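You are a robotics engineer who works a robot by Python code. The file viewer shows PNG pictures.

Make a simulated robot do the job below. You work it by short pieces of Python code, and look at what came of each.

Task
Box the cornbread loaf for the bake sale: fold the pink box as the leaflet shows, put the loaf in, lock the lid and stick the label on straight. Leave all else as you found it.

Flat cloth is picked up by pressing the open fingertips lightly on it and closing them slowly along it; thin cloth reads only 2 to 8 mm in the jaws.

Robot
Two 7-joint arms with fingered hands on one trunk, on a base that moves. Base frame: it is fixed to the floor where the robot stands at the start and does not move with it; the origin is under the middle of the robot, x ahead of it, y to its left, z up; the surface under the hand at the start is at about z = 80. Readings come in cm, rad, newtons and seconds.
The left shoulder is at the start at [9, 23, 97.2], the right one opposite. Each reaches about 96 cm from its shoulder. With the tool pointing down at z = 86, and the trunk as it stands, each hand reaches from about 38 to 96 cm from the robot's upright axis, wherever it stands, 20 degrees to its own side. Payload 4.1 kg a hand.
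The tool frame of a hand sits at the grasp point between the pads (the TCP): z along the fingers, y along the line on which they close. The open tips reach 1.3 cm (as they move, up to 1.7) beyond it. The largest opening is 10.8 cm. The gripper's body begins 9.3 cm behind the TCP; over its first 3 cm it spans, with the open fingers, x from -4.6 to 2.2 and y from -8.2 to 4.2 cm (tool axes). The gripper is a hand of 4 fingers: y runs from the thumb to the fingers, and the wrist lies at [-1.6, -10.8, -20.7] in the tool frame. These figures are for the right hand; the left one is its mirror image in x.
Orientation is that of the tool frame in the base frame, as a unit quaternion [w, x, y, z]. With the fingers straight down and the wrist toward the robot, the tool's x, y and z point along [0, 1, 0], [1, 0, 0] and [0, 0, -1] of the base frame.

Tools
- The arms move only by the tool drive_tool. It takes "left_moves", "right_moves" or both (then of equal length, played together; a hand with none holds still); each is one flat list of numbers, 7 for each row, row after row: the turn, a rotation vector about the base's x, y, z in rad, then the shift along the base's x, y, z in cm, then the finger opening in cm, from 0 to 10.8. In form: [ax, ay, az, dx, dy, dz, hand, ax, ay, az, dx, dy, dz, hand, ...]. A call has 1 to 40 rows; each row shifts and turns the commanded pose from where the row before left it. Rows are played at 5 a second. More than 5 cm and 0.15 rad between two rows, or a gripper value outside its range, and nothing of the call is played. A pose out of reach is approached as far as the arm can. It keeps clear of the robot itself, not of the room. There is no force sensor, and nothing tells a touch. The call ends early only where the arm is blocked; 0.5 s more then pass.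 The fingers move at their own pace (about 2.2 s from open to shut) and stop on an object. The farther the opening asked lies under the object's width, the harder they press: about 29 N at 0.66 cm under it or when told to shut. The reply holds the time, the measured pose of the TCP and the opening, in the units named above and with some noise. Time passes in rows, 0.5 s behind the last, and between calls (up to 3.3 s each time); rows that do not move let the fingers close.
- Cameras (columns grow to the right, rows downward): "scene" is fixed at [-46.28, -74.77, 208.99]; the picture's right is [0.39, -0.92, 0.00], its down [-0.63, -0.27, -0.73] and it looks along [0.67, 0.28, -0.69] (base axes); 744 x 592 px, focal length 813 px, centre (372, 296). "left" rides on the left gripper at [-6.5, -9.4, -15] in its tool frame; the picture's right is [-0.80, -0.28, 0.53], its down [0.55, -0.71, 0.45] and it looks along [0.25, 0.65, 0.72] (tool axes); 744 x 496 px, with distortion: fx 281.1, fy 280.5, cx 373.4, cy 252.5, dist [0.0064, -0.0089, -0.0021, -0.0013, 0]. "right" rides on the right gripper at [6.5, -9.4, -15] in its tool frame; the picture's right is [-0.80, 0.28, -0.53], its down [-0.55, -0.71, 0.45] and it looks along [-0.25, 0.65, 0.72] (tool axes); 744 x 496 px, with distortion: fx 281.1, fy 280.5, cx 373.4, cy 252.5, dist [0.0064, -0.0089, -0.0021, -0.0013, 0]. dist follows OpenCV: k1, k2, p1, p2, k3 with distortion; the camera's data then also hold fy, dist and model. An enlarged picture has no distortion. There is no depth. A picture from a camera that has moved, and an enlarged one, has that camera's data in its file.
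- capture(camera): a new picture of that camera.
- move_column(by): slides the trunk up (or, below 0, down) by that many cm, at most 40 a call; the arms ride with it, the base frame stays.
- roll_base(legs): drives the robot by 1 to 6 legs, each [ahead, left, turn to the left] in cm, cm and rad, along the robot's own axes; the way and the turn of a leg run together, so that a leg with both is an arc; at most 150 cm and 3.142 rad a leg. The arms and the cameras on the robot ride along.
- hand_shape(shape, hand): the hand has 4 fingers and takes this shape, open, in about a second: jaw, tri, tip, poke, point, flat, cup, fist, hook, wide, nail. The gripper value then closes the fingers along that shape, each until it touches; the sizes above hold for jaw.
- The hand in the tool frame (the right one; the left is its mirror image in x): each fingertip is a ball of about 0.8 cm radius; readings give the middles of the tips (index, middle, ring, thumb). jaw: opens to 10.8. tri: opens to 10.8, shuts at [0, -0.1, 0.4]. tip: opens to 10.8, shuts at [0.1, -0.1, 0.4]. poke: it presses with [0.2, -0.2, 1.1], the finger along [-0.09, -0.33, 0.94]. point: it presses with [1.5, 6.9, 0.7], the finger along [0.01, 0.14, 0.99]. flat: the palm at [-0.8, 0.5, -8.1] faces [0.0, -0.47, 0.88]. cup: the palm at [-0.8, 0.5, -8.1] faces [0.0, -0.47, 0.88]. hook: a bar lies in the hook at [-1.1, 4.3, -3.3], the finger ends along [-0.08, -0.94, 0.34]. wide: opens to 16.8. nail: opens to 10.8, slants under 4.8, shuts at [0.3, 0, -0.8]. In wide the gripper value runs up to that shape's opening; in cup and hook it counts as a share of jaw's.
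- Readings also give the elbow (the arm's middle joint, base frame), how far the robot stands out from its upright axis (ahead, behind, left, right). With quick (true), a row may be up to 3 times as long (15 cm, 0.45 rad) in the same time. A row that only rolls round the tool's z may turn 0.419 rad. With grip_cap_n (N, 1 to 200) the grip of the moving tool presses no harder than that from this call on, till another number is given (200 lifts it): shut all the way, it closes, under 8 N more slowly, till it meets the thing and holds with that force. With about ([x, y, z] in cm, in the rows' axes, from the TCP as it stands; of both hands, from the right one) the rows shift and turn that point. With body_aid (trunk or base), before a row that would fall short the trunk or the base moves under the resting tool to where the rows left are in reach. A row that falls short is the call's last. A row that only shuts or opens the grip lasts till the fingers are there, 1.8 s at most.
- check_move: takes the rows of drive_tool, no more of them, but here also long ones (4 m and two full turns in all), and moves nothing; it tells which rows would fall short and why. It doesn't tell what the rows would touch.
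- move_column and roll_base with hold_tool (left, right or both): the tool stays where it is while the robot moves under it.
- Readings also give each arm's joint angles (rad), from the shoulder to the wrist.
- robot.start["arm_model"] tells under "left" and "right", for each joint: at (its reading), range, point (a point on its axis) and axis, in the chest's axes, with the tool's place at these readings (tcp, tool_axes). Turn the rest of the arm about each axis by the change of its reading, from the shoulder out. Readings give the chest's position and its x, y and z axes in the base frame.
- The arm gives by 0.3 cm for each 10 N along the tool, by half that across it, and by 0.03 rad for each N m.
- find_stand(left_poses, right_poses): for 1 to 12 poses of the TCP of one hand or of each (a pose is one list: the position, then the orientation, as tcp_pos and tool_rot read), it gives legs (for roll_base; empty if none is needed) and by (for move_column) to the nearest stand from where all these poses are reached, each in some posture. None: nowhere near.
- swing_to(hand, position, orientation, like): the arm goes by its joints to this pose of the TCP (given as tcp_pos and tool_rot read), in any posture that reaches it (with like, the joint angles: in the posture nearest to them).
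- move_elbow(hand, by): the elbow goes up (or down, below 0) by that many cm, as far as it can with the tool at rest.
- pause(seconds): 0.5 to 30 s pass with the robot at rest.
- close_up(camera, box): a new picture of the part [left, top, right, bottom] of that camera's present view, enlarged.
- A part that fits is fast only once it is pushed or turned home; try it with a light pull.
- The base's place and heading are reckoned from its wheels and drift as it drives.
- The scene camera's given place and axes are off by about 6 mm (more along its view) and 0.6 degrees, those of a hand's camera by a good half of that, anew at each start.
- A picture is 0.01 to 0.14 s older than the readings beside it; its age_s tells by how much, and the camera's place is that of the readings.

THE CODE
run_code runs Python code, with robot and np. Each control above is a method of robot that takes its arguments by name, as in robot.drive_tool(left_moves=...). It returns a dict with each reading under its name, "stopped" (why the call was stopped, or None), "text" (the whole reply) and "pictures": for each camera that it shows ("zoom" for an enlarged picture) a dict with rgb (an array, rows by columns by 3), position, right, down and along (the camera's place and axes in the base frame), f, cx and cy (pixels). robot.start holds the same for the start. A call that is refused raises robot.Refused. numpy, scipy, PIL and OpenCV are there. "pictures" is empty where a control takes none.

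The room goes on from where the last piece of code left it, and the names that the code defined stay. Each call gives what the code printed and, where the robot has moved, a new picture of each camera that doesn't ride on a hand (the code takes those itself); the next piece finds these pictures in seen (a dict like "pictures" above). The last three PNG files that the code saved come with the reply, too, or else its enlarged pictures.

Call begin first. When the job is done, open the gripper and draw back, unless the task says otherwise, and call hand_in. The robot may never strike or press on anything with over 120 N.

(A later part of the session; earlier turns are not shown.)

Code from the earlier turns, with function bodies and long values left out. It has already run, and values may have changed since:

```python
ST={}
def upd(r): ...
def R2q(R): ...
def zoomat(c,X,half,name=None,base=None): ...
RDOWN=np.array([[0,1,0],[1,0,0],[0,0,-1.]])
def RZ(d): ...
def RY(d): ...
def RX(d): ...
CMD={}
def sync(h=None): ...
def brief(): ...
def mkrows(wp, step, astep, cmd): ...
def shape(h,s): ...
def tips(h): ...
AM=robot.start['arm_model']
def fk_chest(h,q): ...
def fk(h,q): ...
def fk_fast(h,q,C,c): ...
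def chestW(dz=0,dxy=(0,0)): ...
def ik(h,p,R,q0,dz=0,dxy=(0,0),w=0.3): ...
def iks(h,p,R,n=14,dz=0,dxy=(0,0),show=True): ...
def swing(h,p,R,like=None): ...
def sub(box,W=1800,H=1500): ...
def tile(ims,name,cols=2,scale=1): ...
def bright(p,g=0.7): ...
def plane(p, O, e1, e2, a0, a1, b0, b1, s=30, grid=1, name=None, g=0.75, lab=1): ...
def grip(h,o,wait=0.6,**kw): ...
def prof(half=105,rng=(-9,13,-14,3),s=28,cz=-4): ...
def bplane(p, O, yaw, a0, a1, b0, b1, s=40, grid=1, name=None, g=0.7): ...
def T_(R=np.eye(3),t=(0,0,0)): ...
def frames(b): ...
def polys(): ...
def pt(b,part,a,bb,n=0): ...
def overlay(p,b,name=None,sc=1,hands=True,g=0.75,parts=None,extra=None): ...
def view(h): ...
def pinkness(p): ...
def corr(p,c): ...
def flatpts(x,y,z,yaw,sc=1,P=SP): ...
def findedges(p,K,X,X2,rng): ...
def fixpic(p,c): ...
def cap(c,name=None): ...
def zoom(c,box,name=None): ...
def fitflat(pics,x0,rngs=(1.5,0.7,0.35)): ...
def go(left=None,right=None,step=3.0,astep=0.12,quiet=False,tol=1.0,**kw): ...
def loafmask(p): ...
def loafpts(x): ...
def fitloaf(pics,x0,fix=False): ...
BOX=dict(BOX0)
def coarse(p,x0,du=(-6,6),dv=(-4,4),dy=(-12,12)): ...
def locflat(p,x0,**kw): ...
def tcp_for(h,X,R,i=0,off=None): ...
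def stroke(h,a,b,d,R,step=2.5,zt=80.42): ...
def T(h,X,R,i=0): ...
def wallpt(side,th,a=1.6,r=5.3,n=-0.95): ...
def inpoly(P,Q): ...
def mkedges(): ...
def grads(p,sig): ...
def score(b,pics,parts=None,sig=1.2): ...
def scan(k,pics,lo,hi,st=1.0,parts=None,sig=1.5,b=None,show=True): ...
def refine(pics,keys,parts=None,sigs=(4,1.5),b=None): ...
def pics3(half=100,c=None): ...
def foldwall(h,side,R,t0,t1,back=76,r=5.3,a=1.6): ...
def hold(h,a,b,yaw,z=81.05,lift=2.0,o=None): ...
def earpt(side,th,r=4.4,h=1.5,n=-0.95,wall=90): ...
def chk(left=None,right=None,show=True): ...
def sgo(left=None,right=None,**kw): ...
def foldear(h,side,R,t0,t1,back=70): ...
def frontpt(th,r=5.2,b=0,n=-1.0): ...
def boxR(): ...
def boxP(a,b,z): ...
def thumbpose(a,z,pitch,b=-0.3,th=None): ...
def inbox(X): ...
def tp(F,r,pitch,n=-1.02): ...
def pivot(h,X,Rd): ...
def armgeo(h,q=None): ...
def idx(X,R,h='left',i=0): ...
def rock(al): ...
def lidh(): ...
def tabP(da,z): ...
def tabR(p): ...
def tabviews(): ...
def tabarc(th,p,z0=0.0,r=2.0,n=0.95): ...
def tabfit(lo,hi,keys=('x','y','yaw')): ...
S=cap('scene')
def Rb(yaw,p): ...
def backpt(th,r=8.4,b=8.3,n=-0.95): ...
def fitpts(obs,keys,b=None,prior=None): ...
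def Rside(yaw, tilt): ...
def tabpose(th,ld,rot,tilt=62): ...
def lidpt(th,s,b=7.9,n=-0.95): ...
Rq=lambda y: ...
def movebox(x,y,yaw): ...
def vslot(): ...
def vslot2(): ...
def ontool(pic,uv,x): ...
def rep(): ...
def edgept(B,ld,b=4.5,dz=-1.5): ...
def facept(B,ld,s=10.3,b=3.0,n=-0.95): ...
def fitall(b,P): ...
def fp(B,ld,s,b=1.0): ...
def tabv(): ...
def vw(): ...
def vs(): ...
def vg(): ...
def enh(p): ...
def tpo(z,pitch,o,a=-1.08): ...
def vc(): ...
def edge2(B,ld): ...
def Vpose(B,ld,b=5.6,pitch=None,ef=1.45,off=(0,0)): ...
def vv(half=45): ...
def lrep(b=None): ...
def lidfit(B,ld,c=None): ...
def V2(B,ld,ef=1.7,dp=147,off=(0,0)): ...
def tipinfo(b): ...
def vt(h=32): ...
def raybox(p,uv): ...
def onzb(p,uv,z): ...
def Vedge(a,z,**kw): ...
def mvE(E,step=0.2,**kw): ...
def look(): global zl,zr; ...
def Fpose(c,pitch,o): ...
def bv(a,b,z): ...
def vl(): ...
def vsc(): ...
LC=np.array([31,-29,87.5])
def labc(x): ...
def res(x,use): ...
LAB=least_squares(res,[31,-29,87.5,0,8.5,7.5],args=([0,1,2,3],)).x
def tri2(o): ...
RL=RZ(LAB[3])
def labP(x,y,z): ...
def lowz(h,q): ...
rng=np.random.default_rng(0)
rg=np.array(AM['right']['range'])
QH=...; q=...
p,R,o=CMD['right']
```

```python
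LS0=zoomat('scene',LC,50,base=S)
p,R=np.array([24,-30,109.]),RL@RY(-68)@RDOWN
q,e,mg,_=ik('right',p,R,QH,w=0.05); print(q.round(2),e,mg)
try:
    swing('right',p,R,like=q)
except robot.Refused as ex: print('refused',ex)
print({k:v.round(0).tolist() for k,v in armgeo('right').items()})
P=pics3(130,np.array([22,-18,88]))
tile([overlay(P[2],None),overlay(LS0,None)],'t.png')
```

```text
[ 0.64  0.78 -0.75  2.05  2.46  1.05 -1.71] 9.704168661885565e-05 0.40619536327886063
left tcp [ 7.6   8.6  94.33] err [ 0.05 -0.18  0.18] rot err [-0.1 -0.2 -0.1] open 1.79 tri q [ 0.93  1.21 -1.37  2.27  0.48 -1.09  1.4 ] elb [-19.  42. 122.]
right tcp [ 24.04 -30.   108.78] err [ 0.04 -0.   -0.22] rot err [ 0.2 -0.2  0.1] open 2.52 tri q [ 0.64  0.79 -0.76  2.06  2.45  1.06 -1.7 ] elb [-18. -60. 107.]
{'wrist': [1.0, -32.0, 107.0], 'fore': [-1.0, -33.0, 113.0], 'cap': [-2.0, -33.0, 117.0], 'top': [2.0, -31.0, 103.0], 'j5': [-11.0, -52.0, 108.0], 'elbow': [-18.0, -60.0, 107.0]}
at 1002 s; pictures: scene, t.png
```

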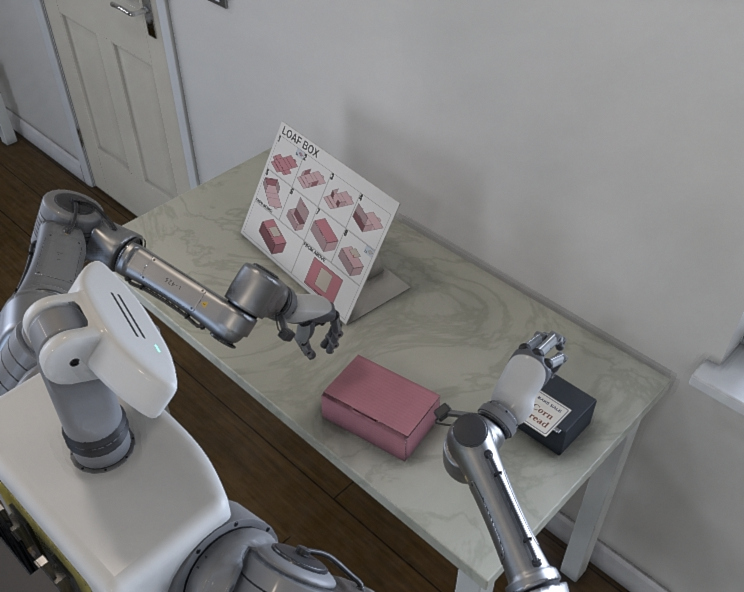

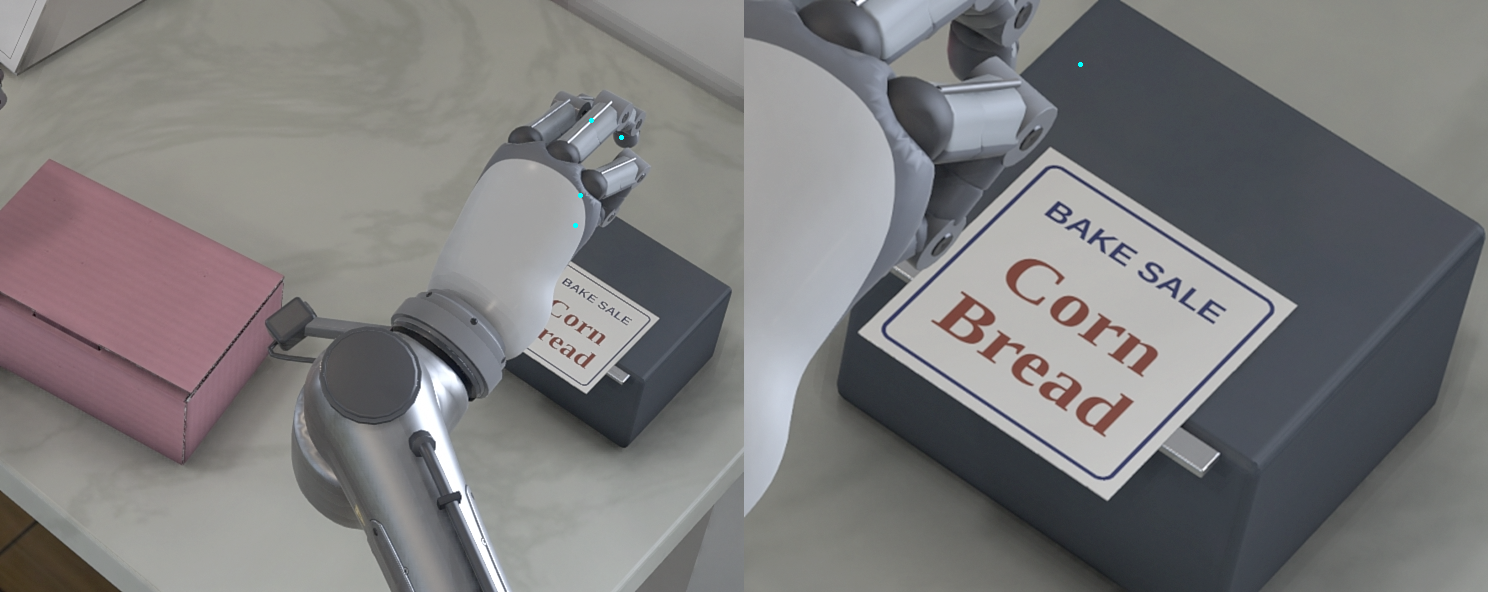

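```python
Rp=RL@RY(-56)@RDOWN
sgo(right=[(labP(-4,0,12),Rp,3.0)],step=2.5,astep=0.08,quiet=True); print(np.round(ST['right_joint angles'],2),lowz('right',ST['right_joint angles'])[0])
sgo(right=[(labP(-4,0,3),Rp,3.0)],step=2,quiet=True); print(np.round(ST['right_joint angles'],2),lowz('right',ST['right_joint angles'])[0])
Rl=RZ(-75)@RY(-25)@RDOWN
print(chk(left=[(np.array([14,4,98.]),RZ(-45)@RY(-10)@RDOWN),(np.array([24,-8,94.]),Rl)]))
sgo(left=[(np.array([14,4,98.]),RZ(-45)@RY(-10)@RDOWN),(np.array([24,-8,94.]),Rl)],step=2.5,quiet=True)
print({k:v.round(0).tolist() for k,v in armgeo('left').items()})
def labex(x=None):
    C=labc(LAB if x is None else x); return [C['BL'],C['BR'],C['FR'],C['FL'],C['BL']]
P=pics3(130,np.array([18,-22,88]))
tile([overlay(p,None) for p in P]+[overlay(zoomat('right',labP(1,0,0),90),None)],'t.png')
```

```text
[ 0.6   0.76 -0.81  2.05  2.6   1.11 -1.77] 97.1489596571806
[ 0.51  0.67 -0.88  1.88  2.37  1.01 -1.61] 88.63044167274347
['every row is in reach']
True
{'wrist': [20.0, 10.0, 108.0], 'fore': [15.0, 11.0, 104.0], 'cap': [12.0, 11.0, 102.0], 'top': [24.0, 10.0, 111.0], 'j5': [4.0, 19.0, 122.0], 'elbow': [-4.0, 22.0, 129.0]}
at 1008 s; pictures: scene, t.png
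```

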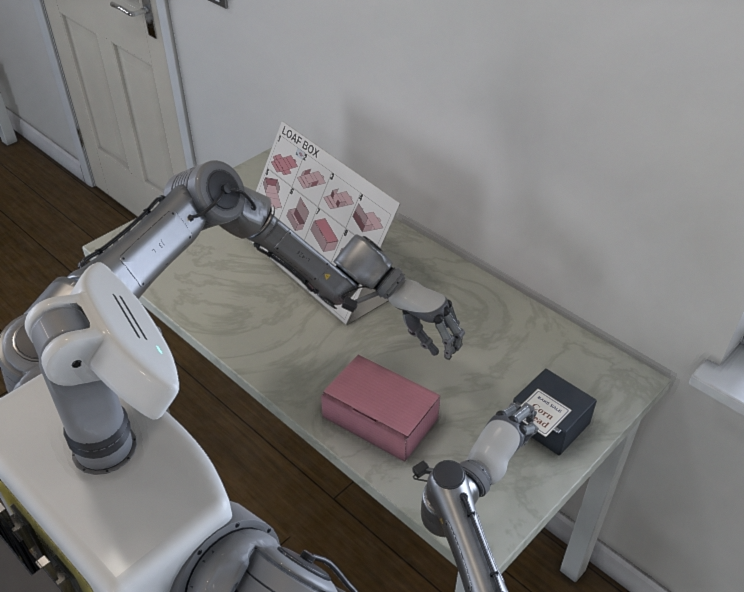

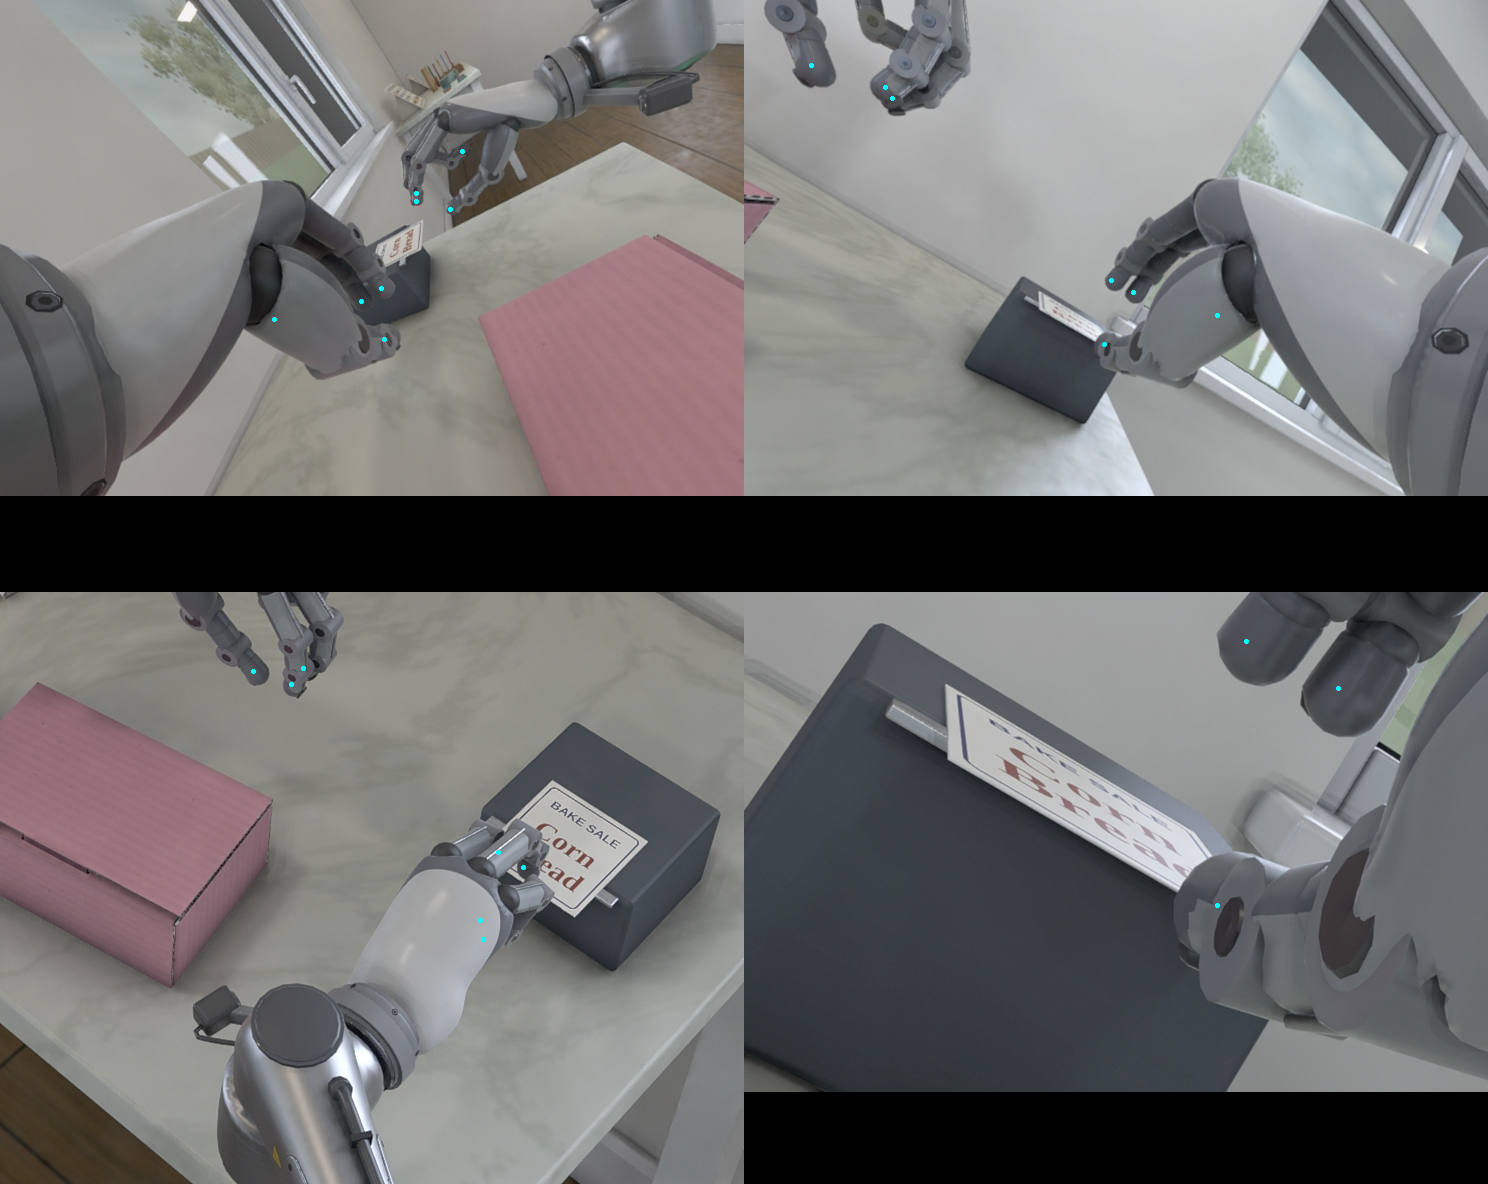

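```python
PM=np.array([-0.05,-0.05,0.38])
sgo(left=[(np.array([29,-9,93.]),RZ(-80)@RY(-22)@RDOWN)],step=2.5,quiet=True)
sgo(right=[(labP(-2.5,0,0.0)-Rp@PM,Rp)],step=1.0); print(lowz('right',ST['right_joint angles'])[0])
def inlab(X): return (np.asarray(X)-LAB[:3])@RL+[LAB[4]/2,0,0]
print(inlab(tips('right')).round(2).tolist(),ST['right_fingertips'])
C4=list(labc(LAB).values())
zr=zoomat('right',labP(1,0,0),80); zl=zoomat('left',labP(-1,0,0),70)
tile([overlay(cap('left'),None,extra=C4),overlay(zl,None,extra=C4),overlay(zr,None,extra=C4),overlay(zoomat('scene',LC,60,base=S),None,extra=C4)],'t.png')
```

```text
left tcp [29.29 -9.1  92.95] err [ 0.29 -0.1  -0.05] rot err [-0.2 -0.1 -0.2] open 1.77 tri q [ 1.48  0.48 -2.34  0.81  0.72  0.91  1.02] elb [ -3.  16. 124.]
right tcp [ 22.61 -28.47  87.88] err [ 0.05  0.13 -0.03] rot err [0.3 0.  0.1] open 3.01 tri q [ 0.5   0.63 -0.89  1.79  2.3   0.97 -1.55] elb [-22. -57.  99.]
86.04070088962037
[[-1.15, 1.11, 1.7], [-1.16, -0.75, 1.9], [-8.03, -2.56, 2.88], [-3.75, 0.07, -1.86]] [[0.94, 2.11, 0.49], [-0.92, 2.27, 0.36], [-2.72, -0.75, -5.89], [-0.12, -2.29, 0.32]]
at 1011 s; pictures: scene, t.png
```

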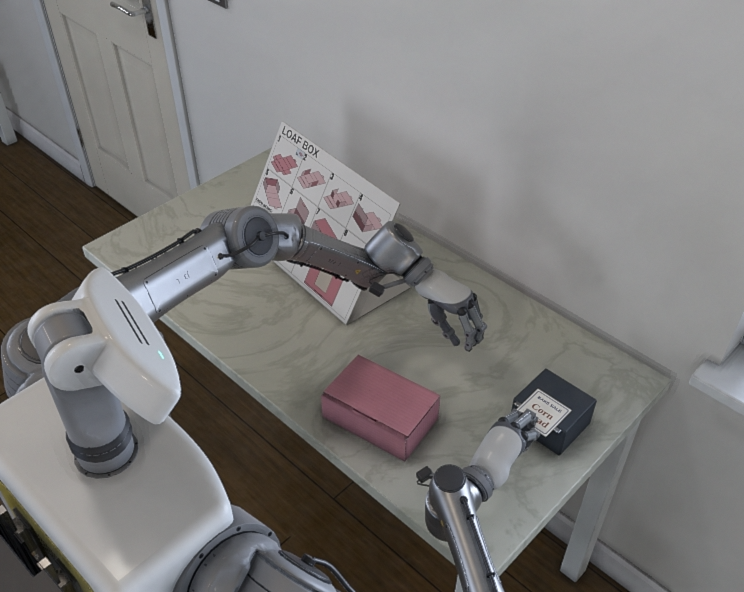

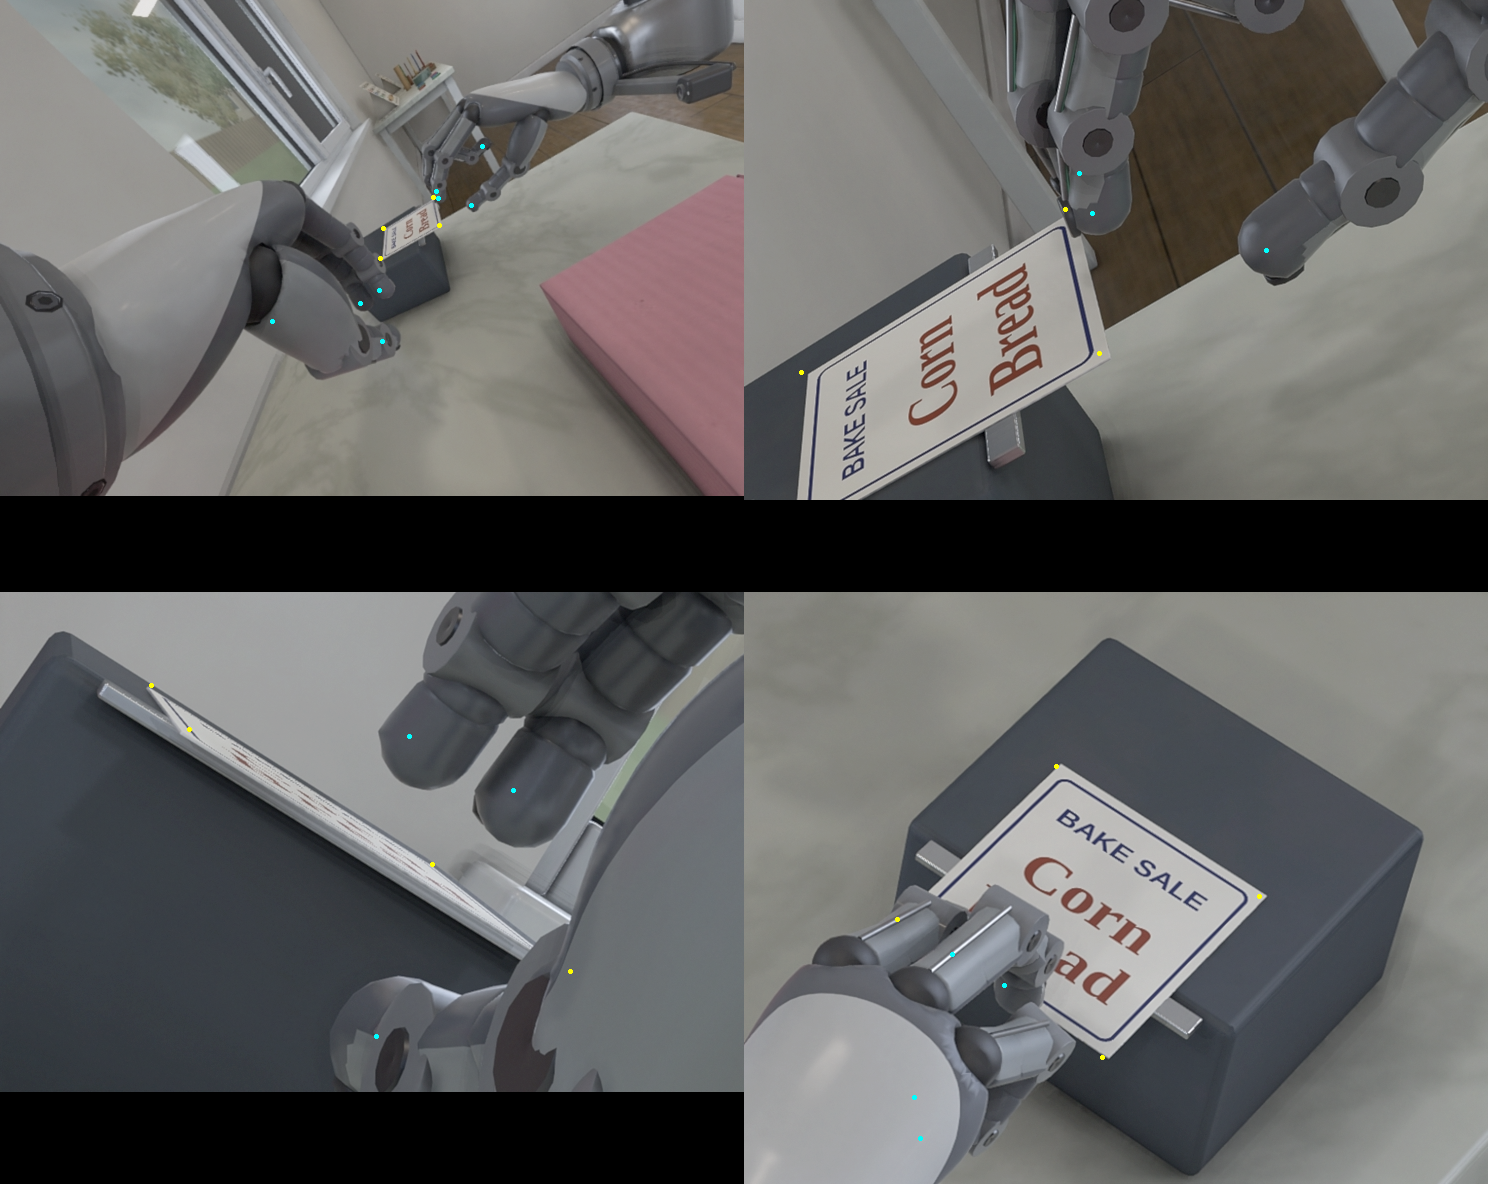

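```python
sgo(right=[(labP(1.25,-0.08,-0.05)-Rp@PM,Rp)],step=0.6,quiet=True)
def vlab():
    c=tips('right')[[0,3]].mean(0)
    return [overlay(zoomat('left',c+[1.5,0,0],60),None,hands=False),overlay(zoomat('right',c+[0,1,0],80),None,hands=False)]
ims=vlab(); print(inlab(tips('right')).round(2).tolist())
sgo(right=[(None,None,2.0),(None,None,1.4),(None,None,1.0)],quiet=True,grip_cap_n=5); upd(robot.pause(seconds=0.8))
ims+=vlab(); print(ST['right_opening'],inlab(tips('right')).round(2).tolist(),lowz('right',ST['right_joint angles'])[0])
tile(ims,'t.png')
```

```text
[[2.69, 0.89, 1.63], [2.67, -0.97, 1.83], [-4.2, -2.78, 2.81], [0.09, -0.16, -1.93]]
0.96 [[2.07, 0.8, 0.92], [2.18, -1.01, 0.96], [-4.29, -2.81, 2.75], [0.69, -0.01, -1.24]] 85.78602133320241
at 1016 s; pictures: scene, t.png
```

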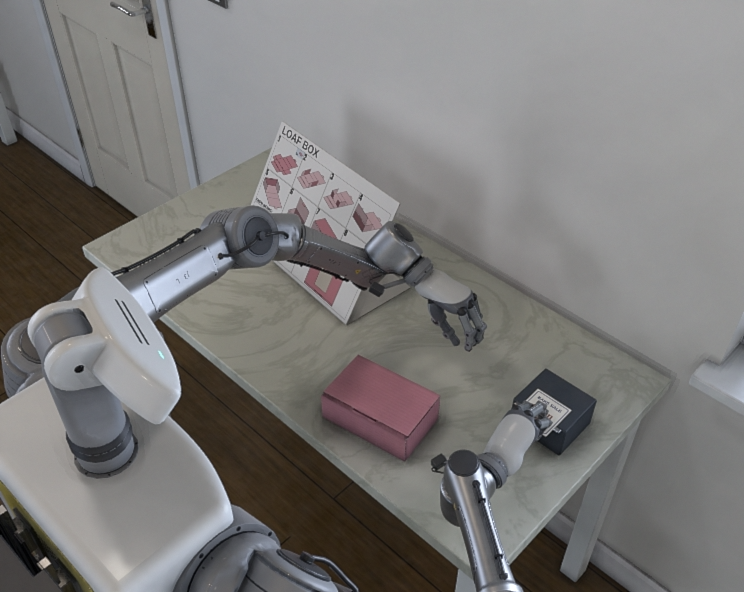

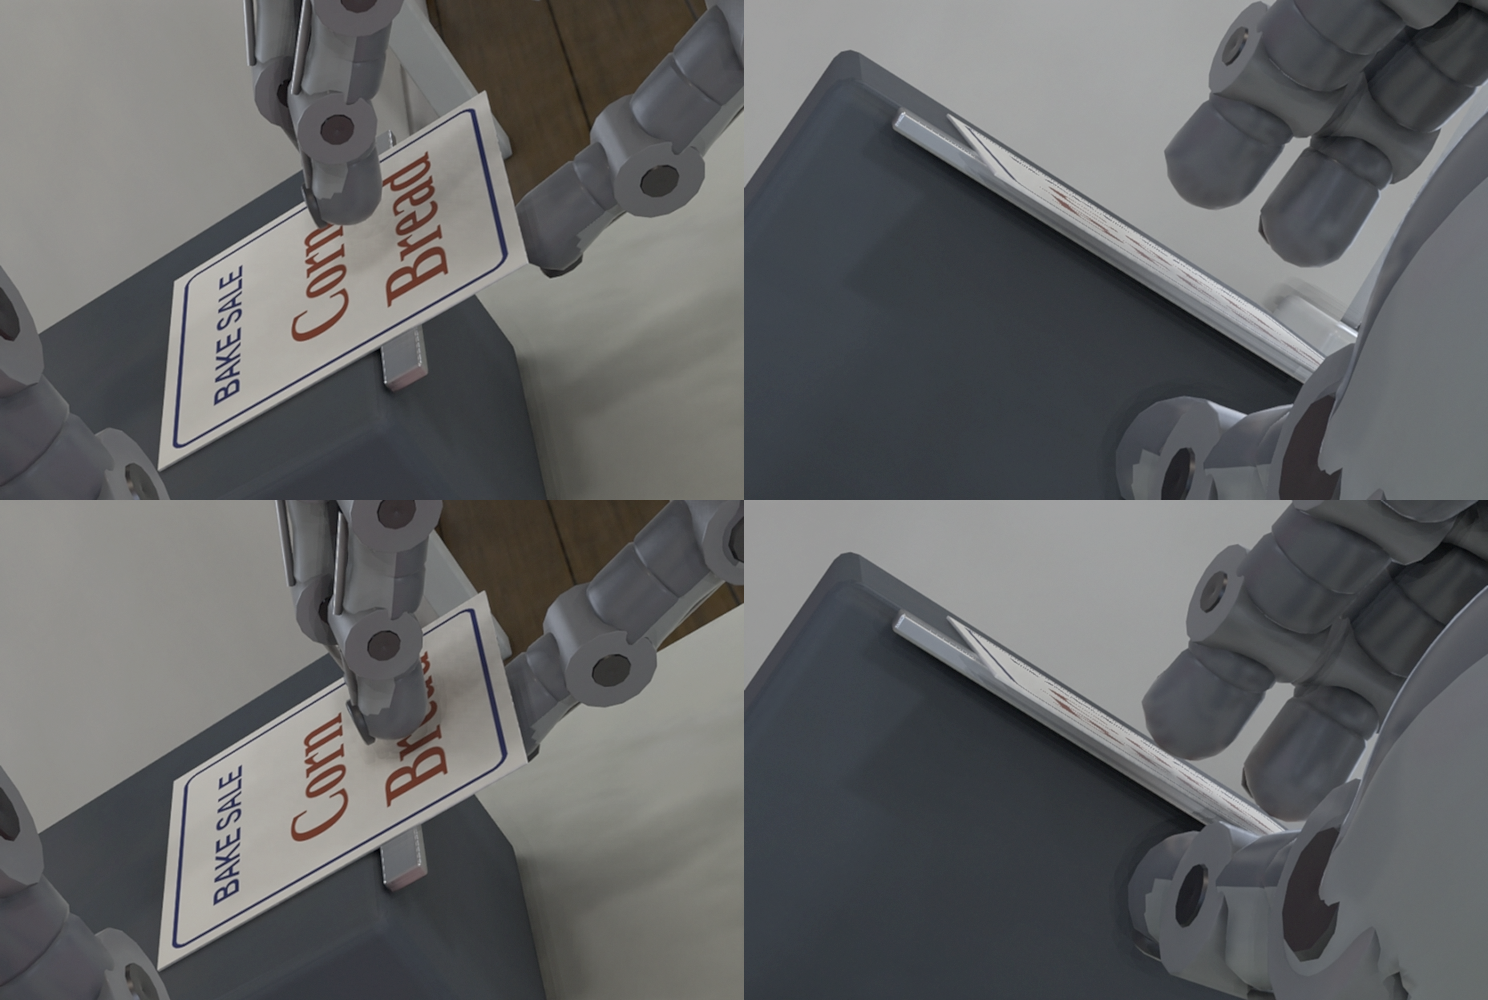

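```python
sgo(right=[(None,None,0.5),(None,None,0.0)],quiet=True,grip_cap_n=5); upd(robot.pause(seconds=1.2))
ims=vlab(); print(ST['right_opening'],inlab(tips('right')).round(2).tolist(),ST['right_fingertips']); brief()
tile(ims+[overlay(zoomat('scene',LC,60,base=S),None,extra=C4)],'t.png')
```

```text
0.61 [[1.94, 0.88, 0.67], [1.9, -0.98, 0.79], [-4.99, -2.78, 3.45], [0.82, 0.05, -0.71]] [[0.93, 0.92, 0.4], [-0.93, 1.0, 0.29], [-2.71, -0.66, -6.91], [0.1, -0.85, 0.24]]
left tcp [29.29 -9.1  92.94] err [ 0.29 -0.1  -0.06] rot err [-0.2 -0.1 -0.2] open 1.77 tri q [ 1.48  0.48 -2.34  0.81  0.72  0.91  1.02] elb [ -3.  16. 124.]
right tcp [ 26.44 -28.67  87.79] err [ 0.13 -0.02 -0.07] rot err [0.1 0.1 0.1] open 0.61 tri q [ 0.56  0.6  -0.88  1.66  2.3   0.91 -1.51] elb [-19. -55. 100.]
at 1018 s; pictures: scene, t.png
```

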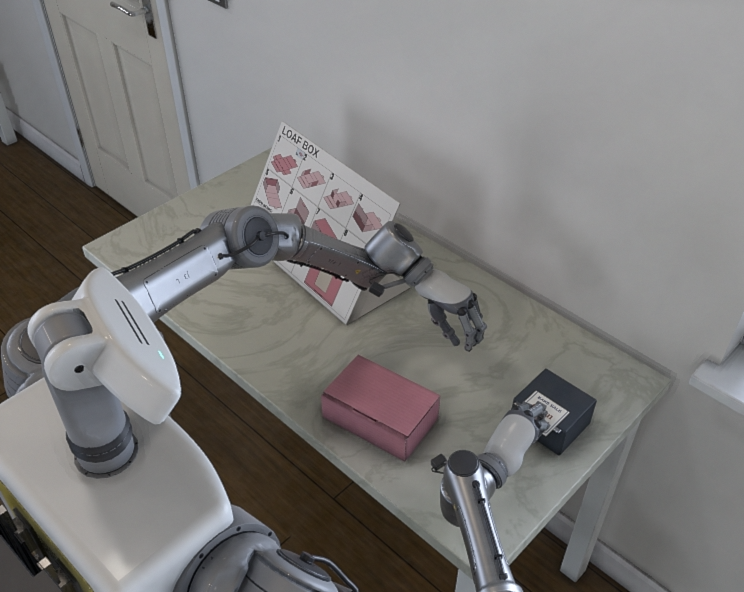

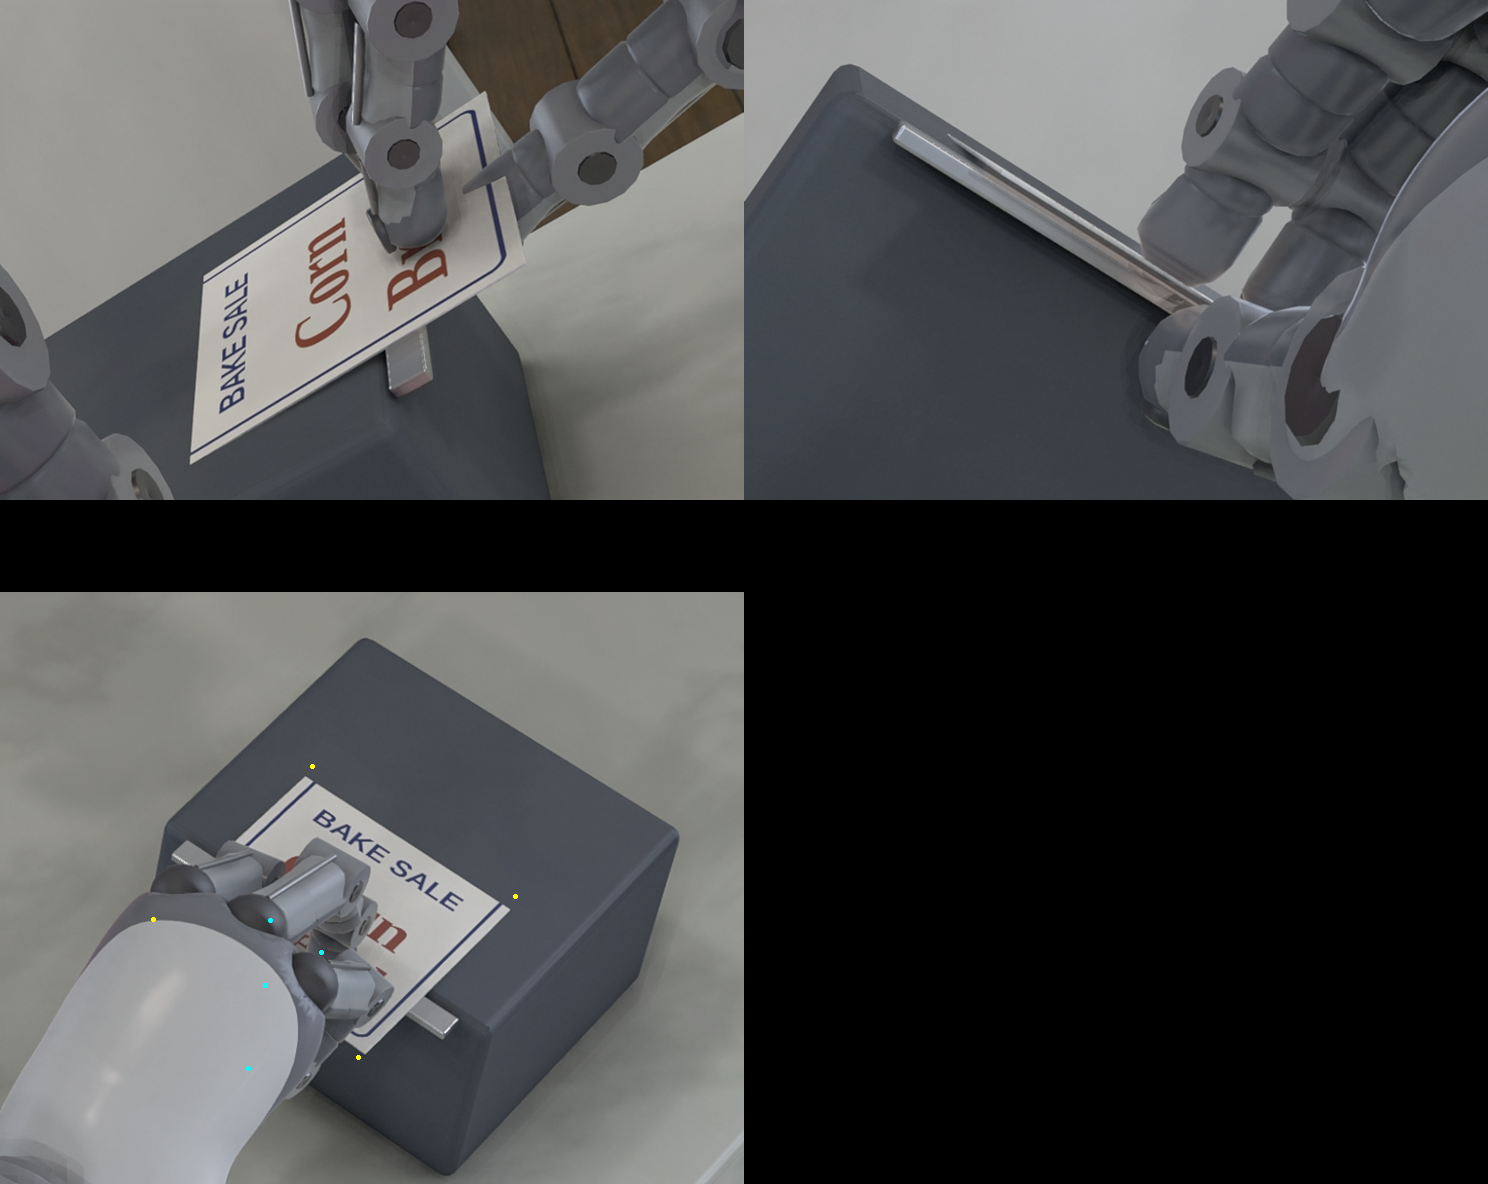

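```python
p0=CMD['right'][0].copy()
sgo(right=[(p0+[0.04,0,0.7],Rp),(p0+[0.18,0,1.5],Rp)],step=0.3,quiet=True)
ims=vlab(); print(ST['right_opening'],inlab(tips('right')).round(2).tolist())
sgo(right=[(p0+[0.45,0,2.5],Rp),(p0+[0.7,0,3.5],Rp),(p0+[0.7,0,4.5],Rp)],step=0.4,quiet=True)
ims+=vlab(); print(ST['right_opening'],inlab(tips('right')).round(2).tolist())
tile(ims+[overlay(zoomat('scene',LC,60,base=S),None,extra=C4)],'t.png')
```

```text
0.43 [[1.87, 0.84, 2.03], [1.82, -0.92, 2.12], [-5.01, -2.88, 5.09], [0.85, 0.06, 0.96]]
0.44 [[2.43, 0.83, 5.08], [2.3, -1.05, 5.04], [-4.4, -2.84, 8.09], [1.47, 0.1, 3.96]]
at 1022 s; pictures: scene, t.png
```

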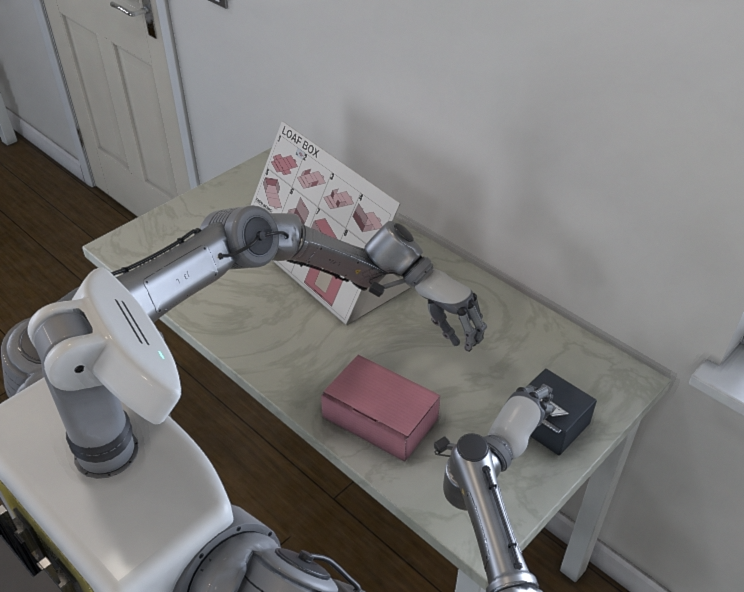

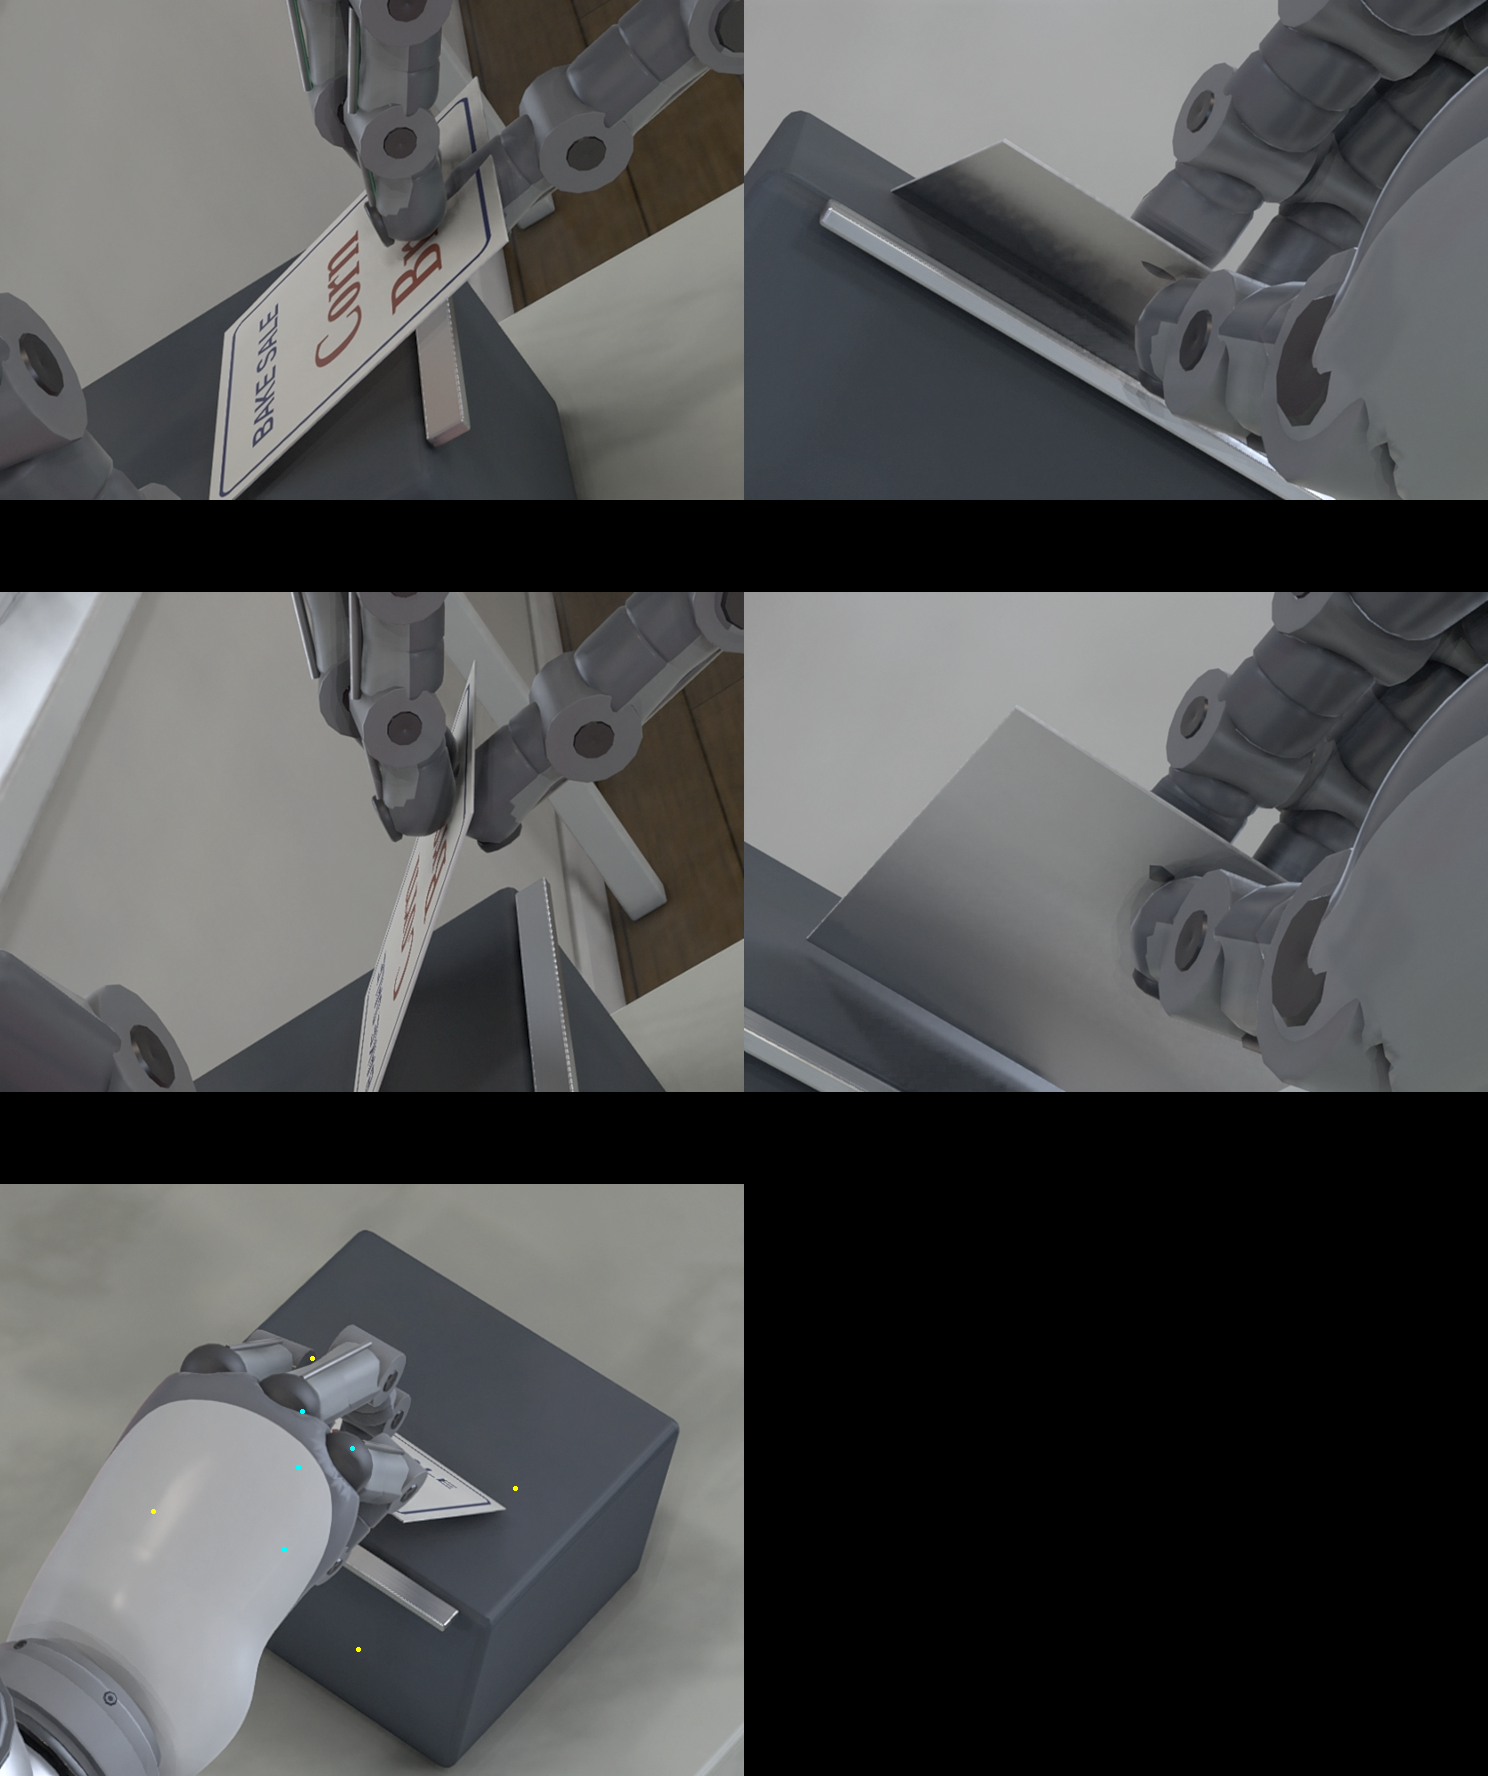

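```python
p,R,o=CMD['right']
Rh=boxR()@RY(-70)@RDOWN
sgo(right=[(p+[0,0,4],RL@RY(-62)@RDOWN)],left=[(np.array([24,2,99.]),RZ(-80)@RY(-10)@RDOWN)],step=2,quiet=True)
shape('left','poke')
Rk=boxR()@RZ(-90)@RY(0)@RDOWN
sgo(left=[(boxP(13,9,14),Rk)],step=2.5,quiet=True)
w=[(np.array([19,-22,97.]),RZ(5)@RY(-66)@RDOWN),(boxP(3.6,-6,15),Rh),(boxP(3.4,0,13),Rh)]
sgo(right=w,step=2.0,quiet=True); upd(robot.pause(seconds=0.6)); brief()
print({k:v.round(0).tolist() for k,v in armgeo('right').items()},ST['left_fingertips'])
cL=boxP(6.5,0,11.5)
Z=[zoomat('left',cL,110),zoomat('right',cL,110),zoomat('scene',boxP(6.5,0,8),75,base=S)]
tile([overlay(p,BOX,hands=False) for p in Z]+[overlay(cap('left'),None)],'t.png')
```

```text
left poke 0.0 [[-0.23, 0.57, 0.5], [0.96, -0.38, -4.67], [2.68, -0.77, -5.4], [-0.69, -0.11, -4.28]]
left tcp [17.24  6.51 94.27] err [0.12 0.05 0.12] rot err [-0.4 -0.1 -0.1] open 0.0 poke q [ 1.63  0.97 -2.25  1.42 -0.05  0.61  1.4 ] elb [ -8.  30. 134.]
right tcp [ 9.24 -4.23 93.09] err [-0.05 -0.11 -0.06] rot err [-0.1  0.3  0. ] open 0.11 tri q [ 0.45  0.25 -1.13  1.9   1.87  1.13 -1.69] elb [-23. -43.  92.]
{'wrist': [-13.0, -10.0, 90.0], 'fore': [-15.0, -11.0, 97.0], 'cap': [-16.0, -12.0, 100.0], 'top': [-12.0, -9.0, 86.0], 'j5': [-20.0, -32.0, 91.0], 'elbow': [-23.0, -43.0, 92.0]} [[-0.3, 0.16, 0.42], [0.93, -0.34, -5.13], [2.75, -0.88, -5.83], [-0.52, -0.26, -4.38]]
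at 1033 s; pictures: scene, t.png
```

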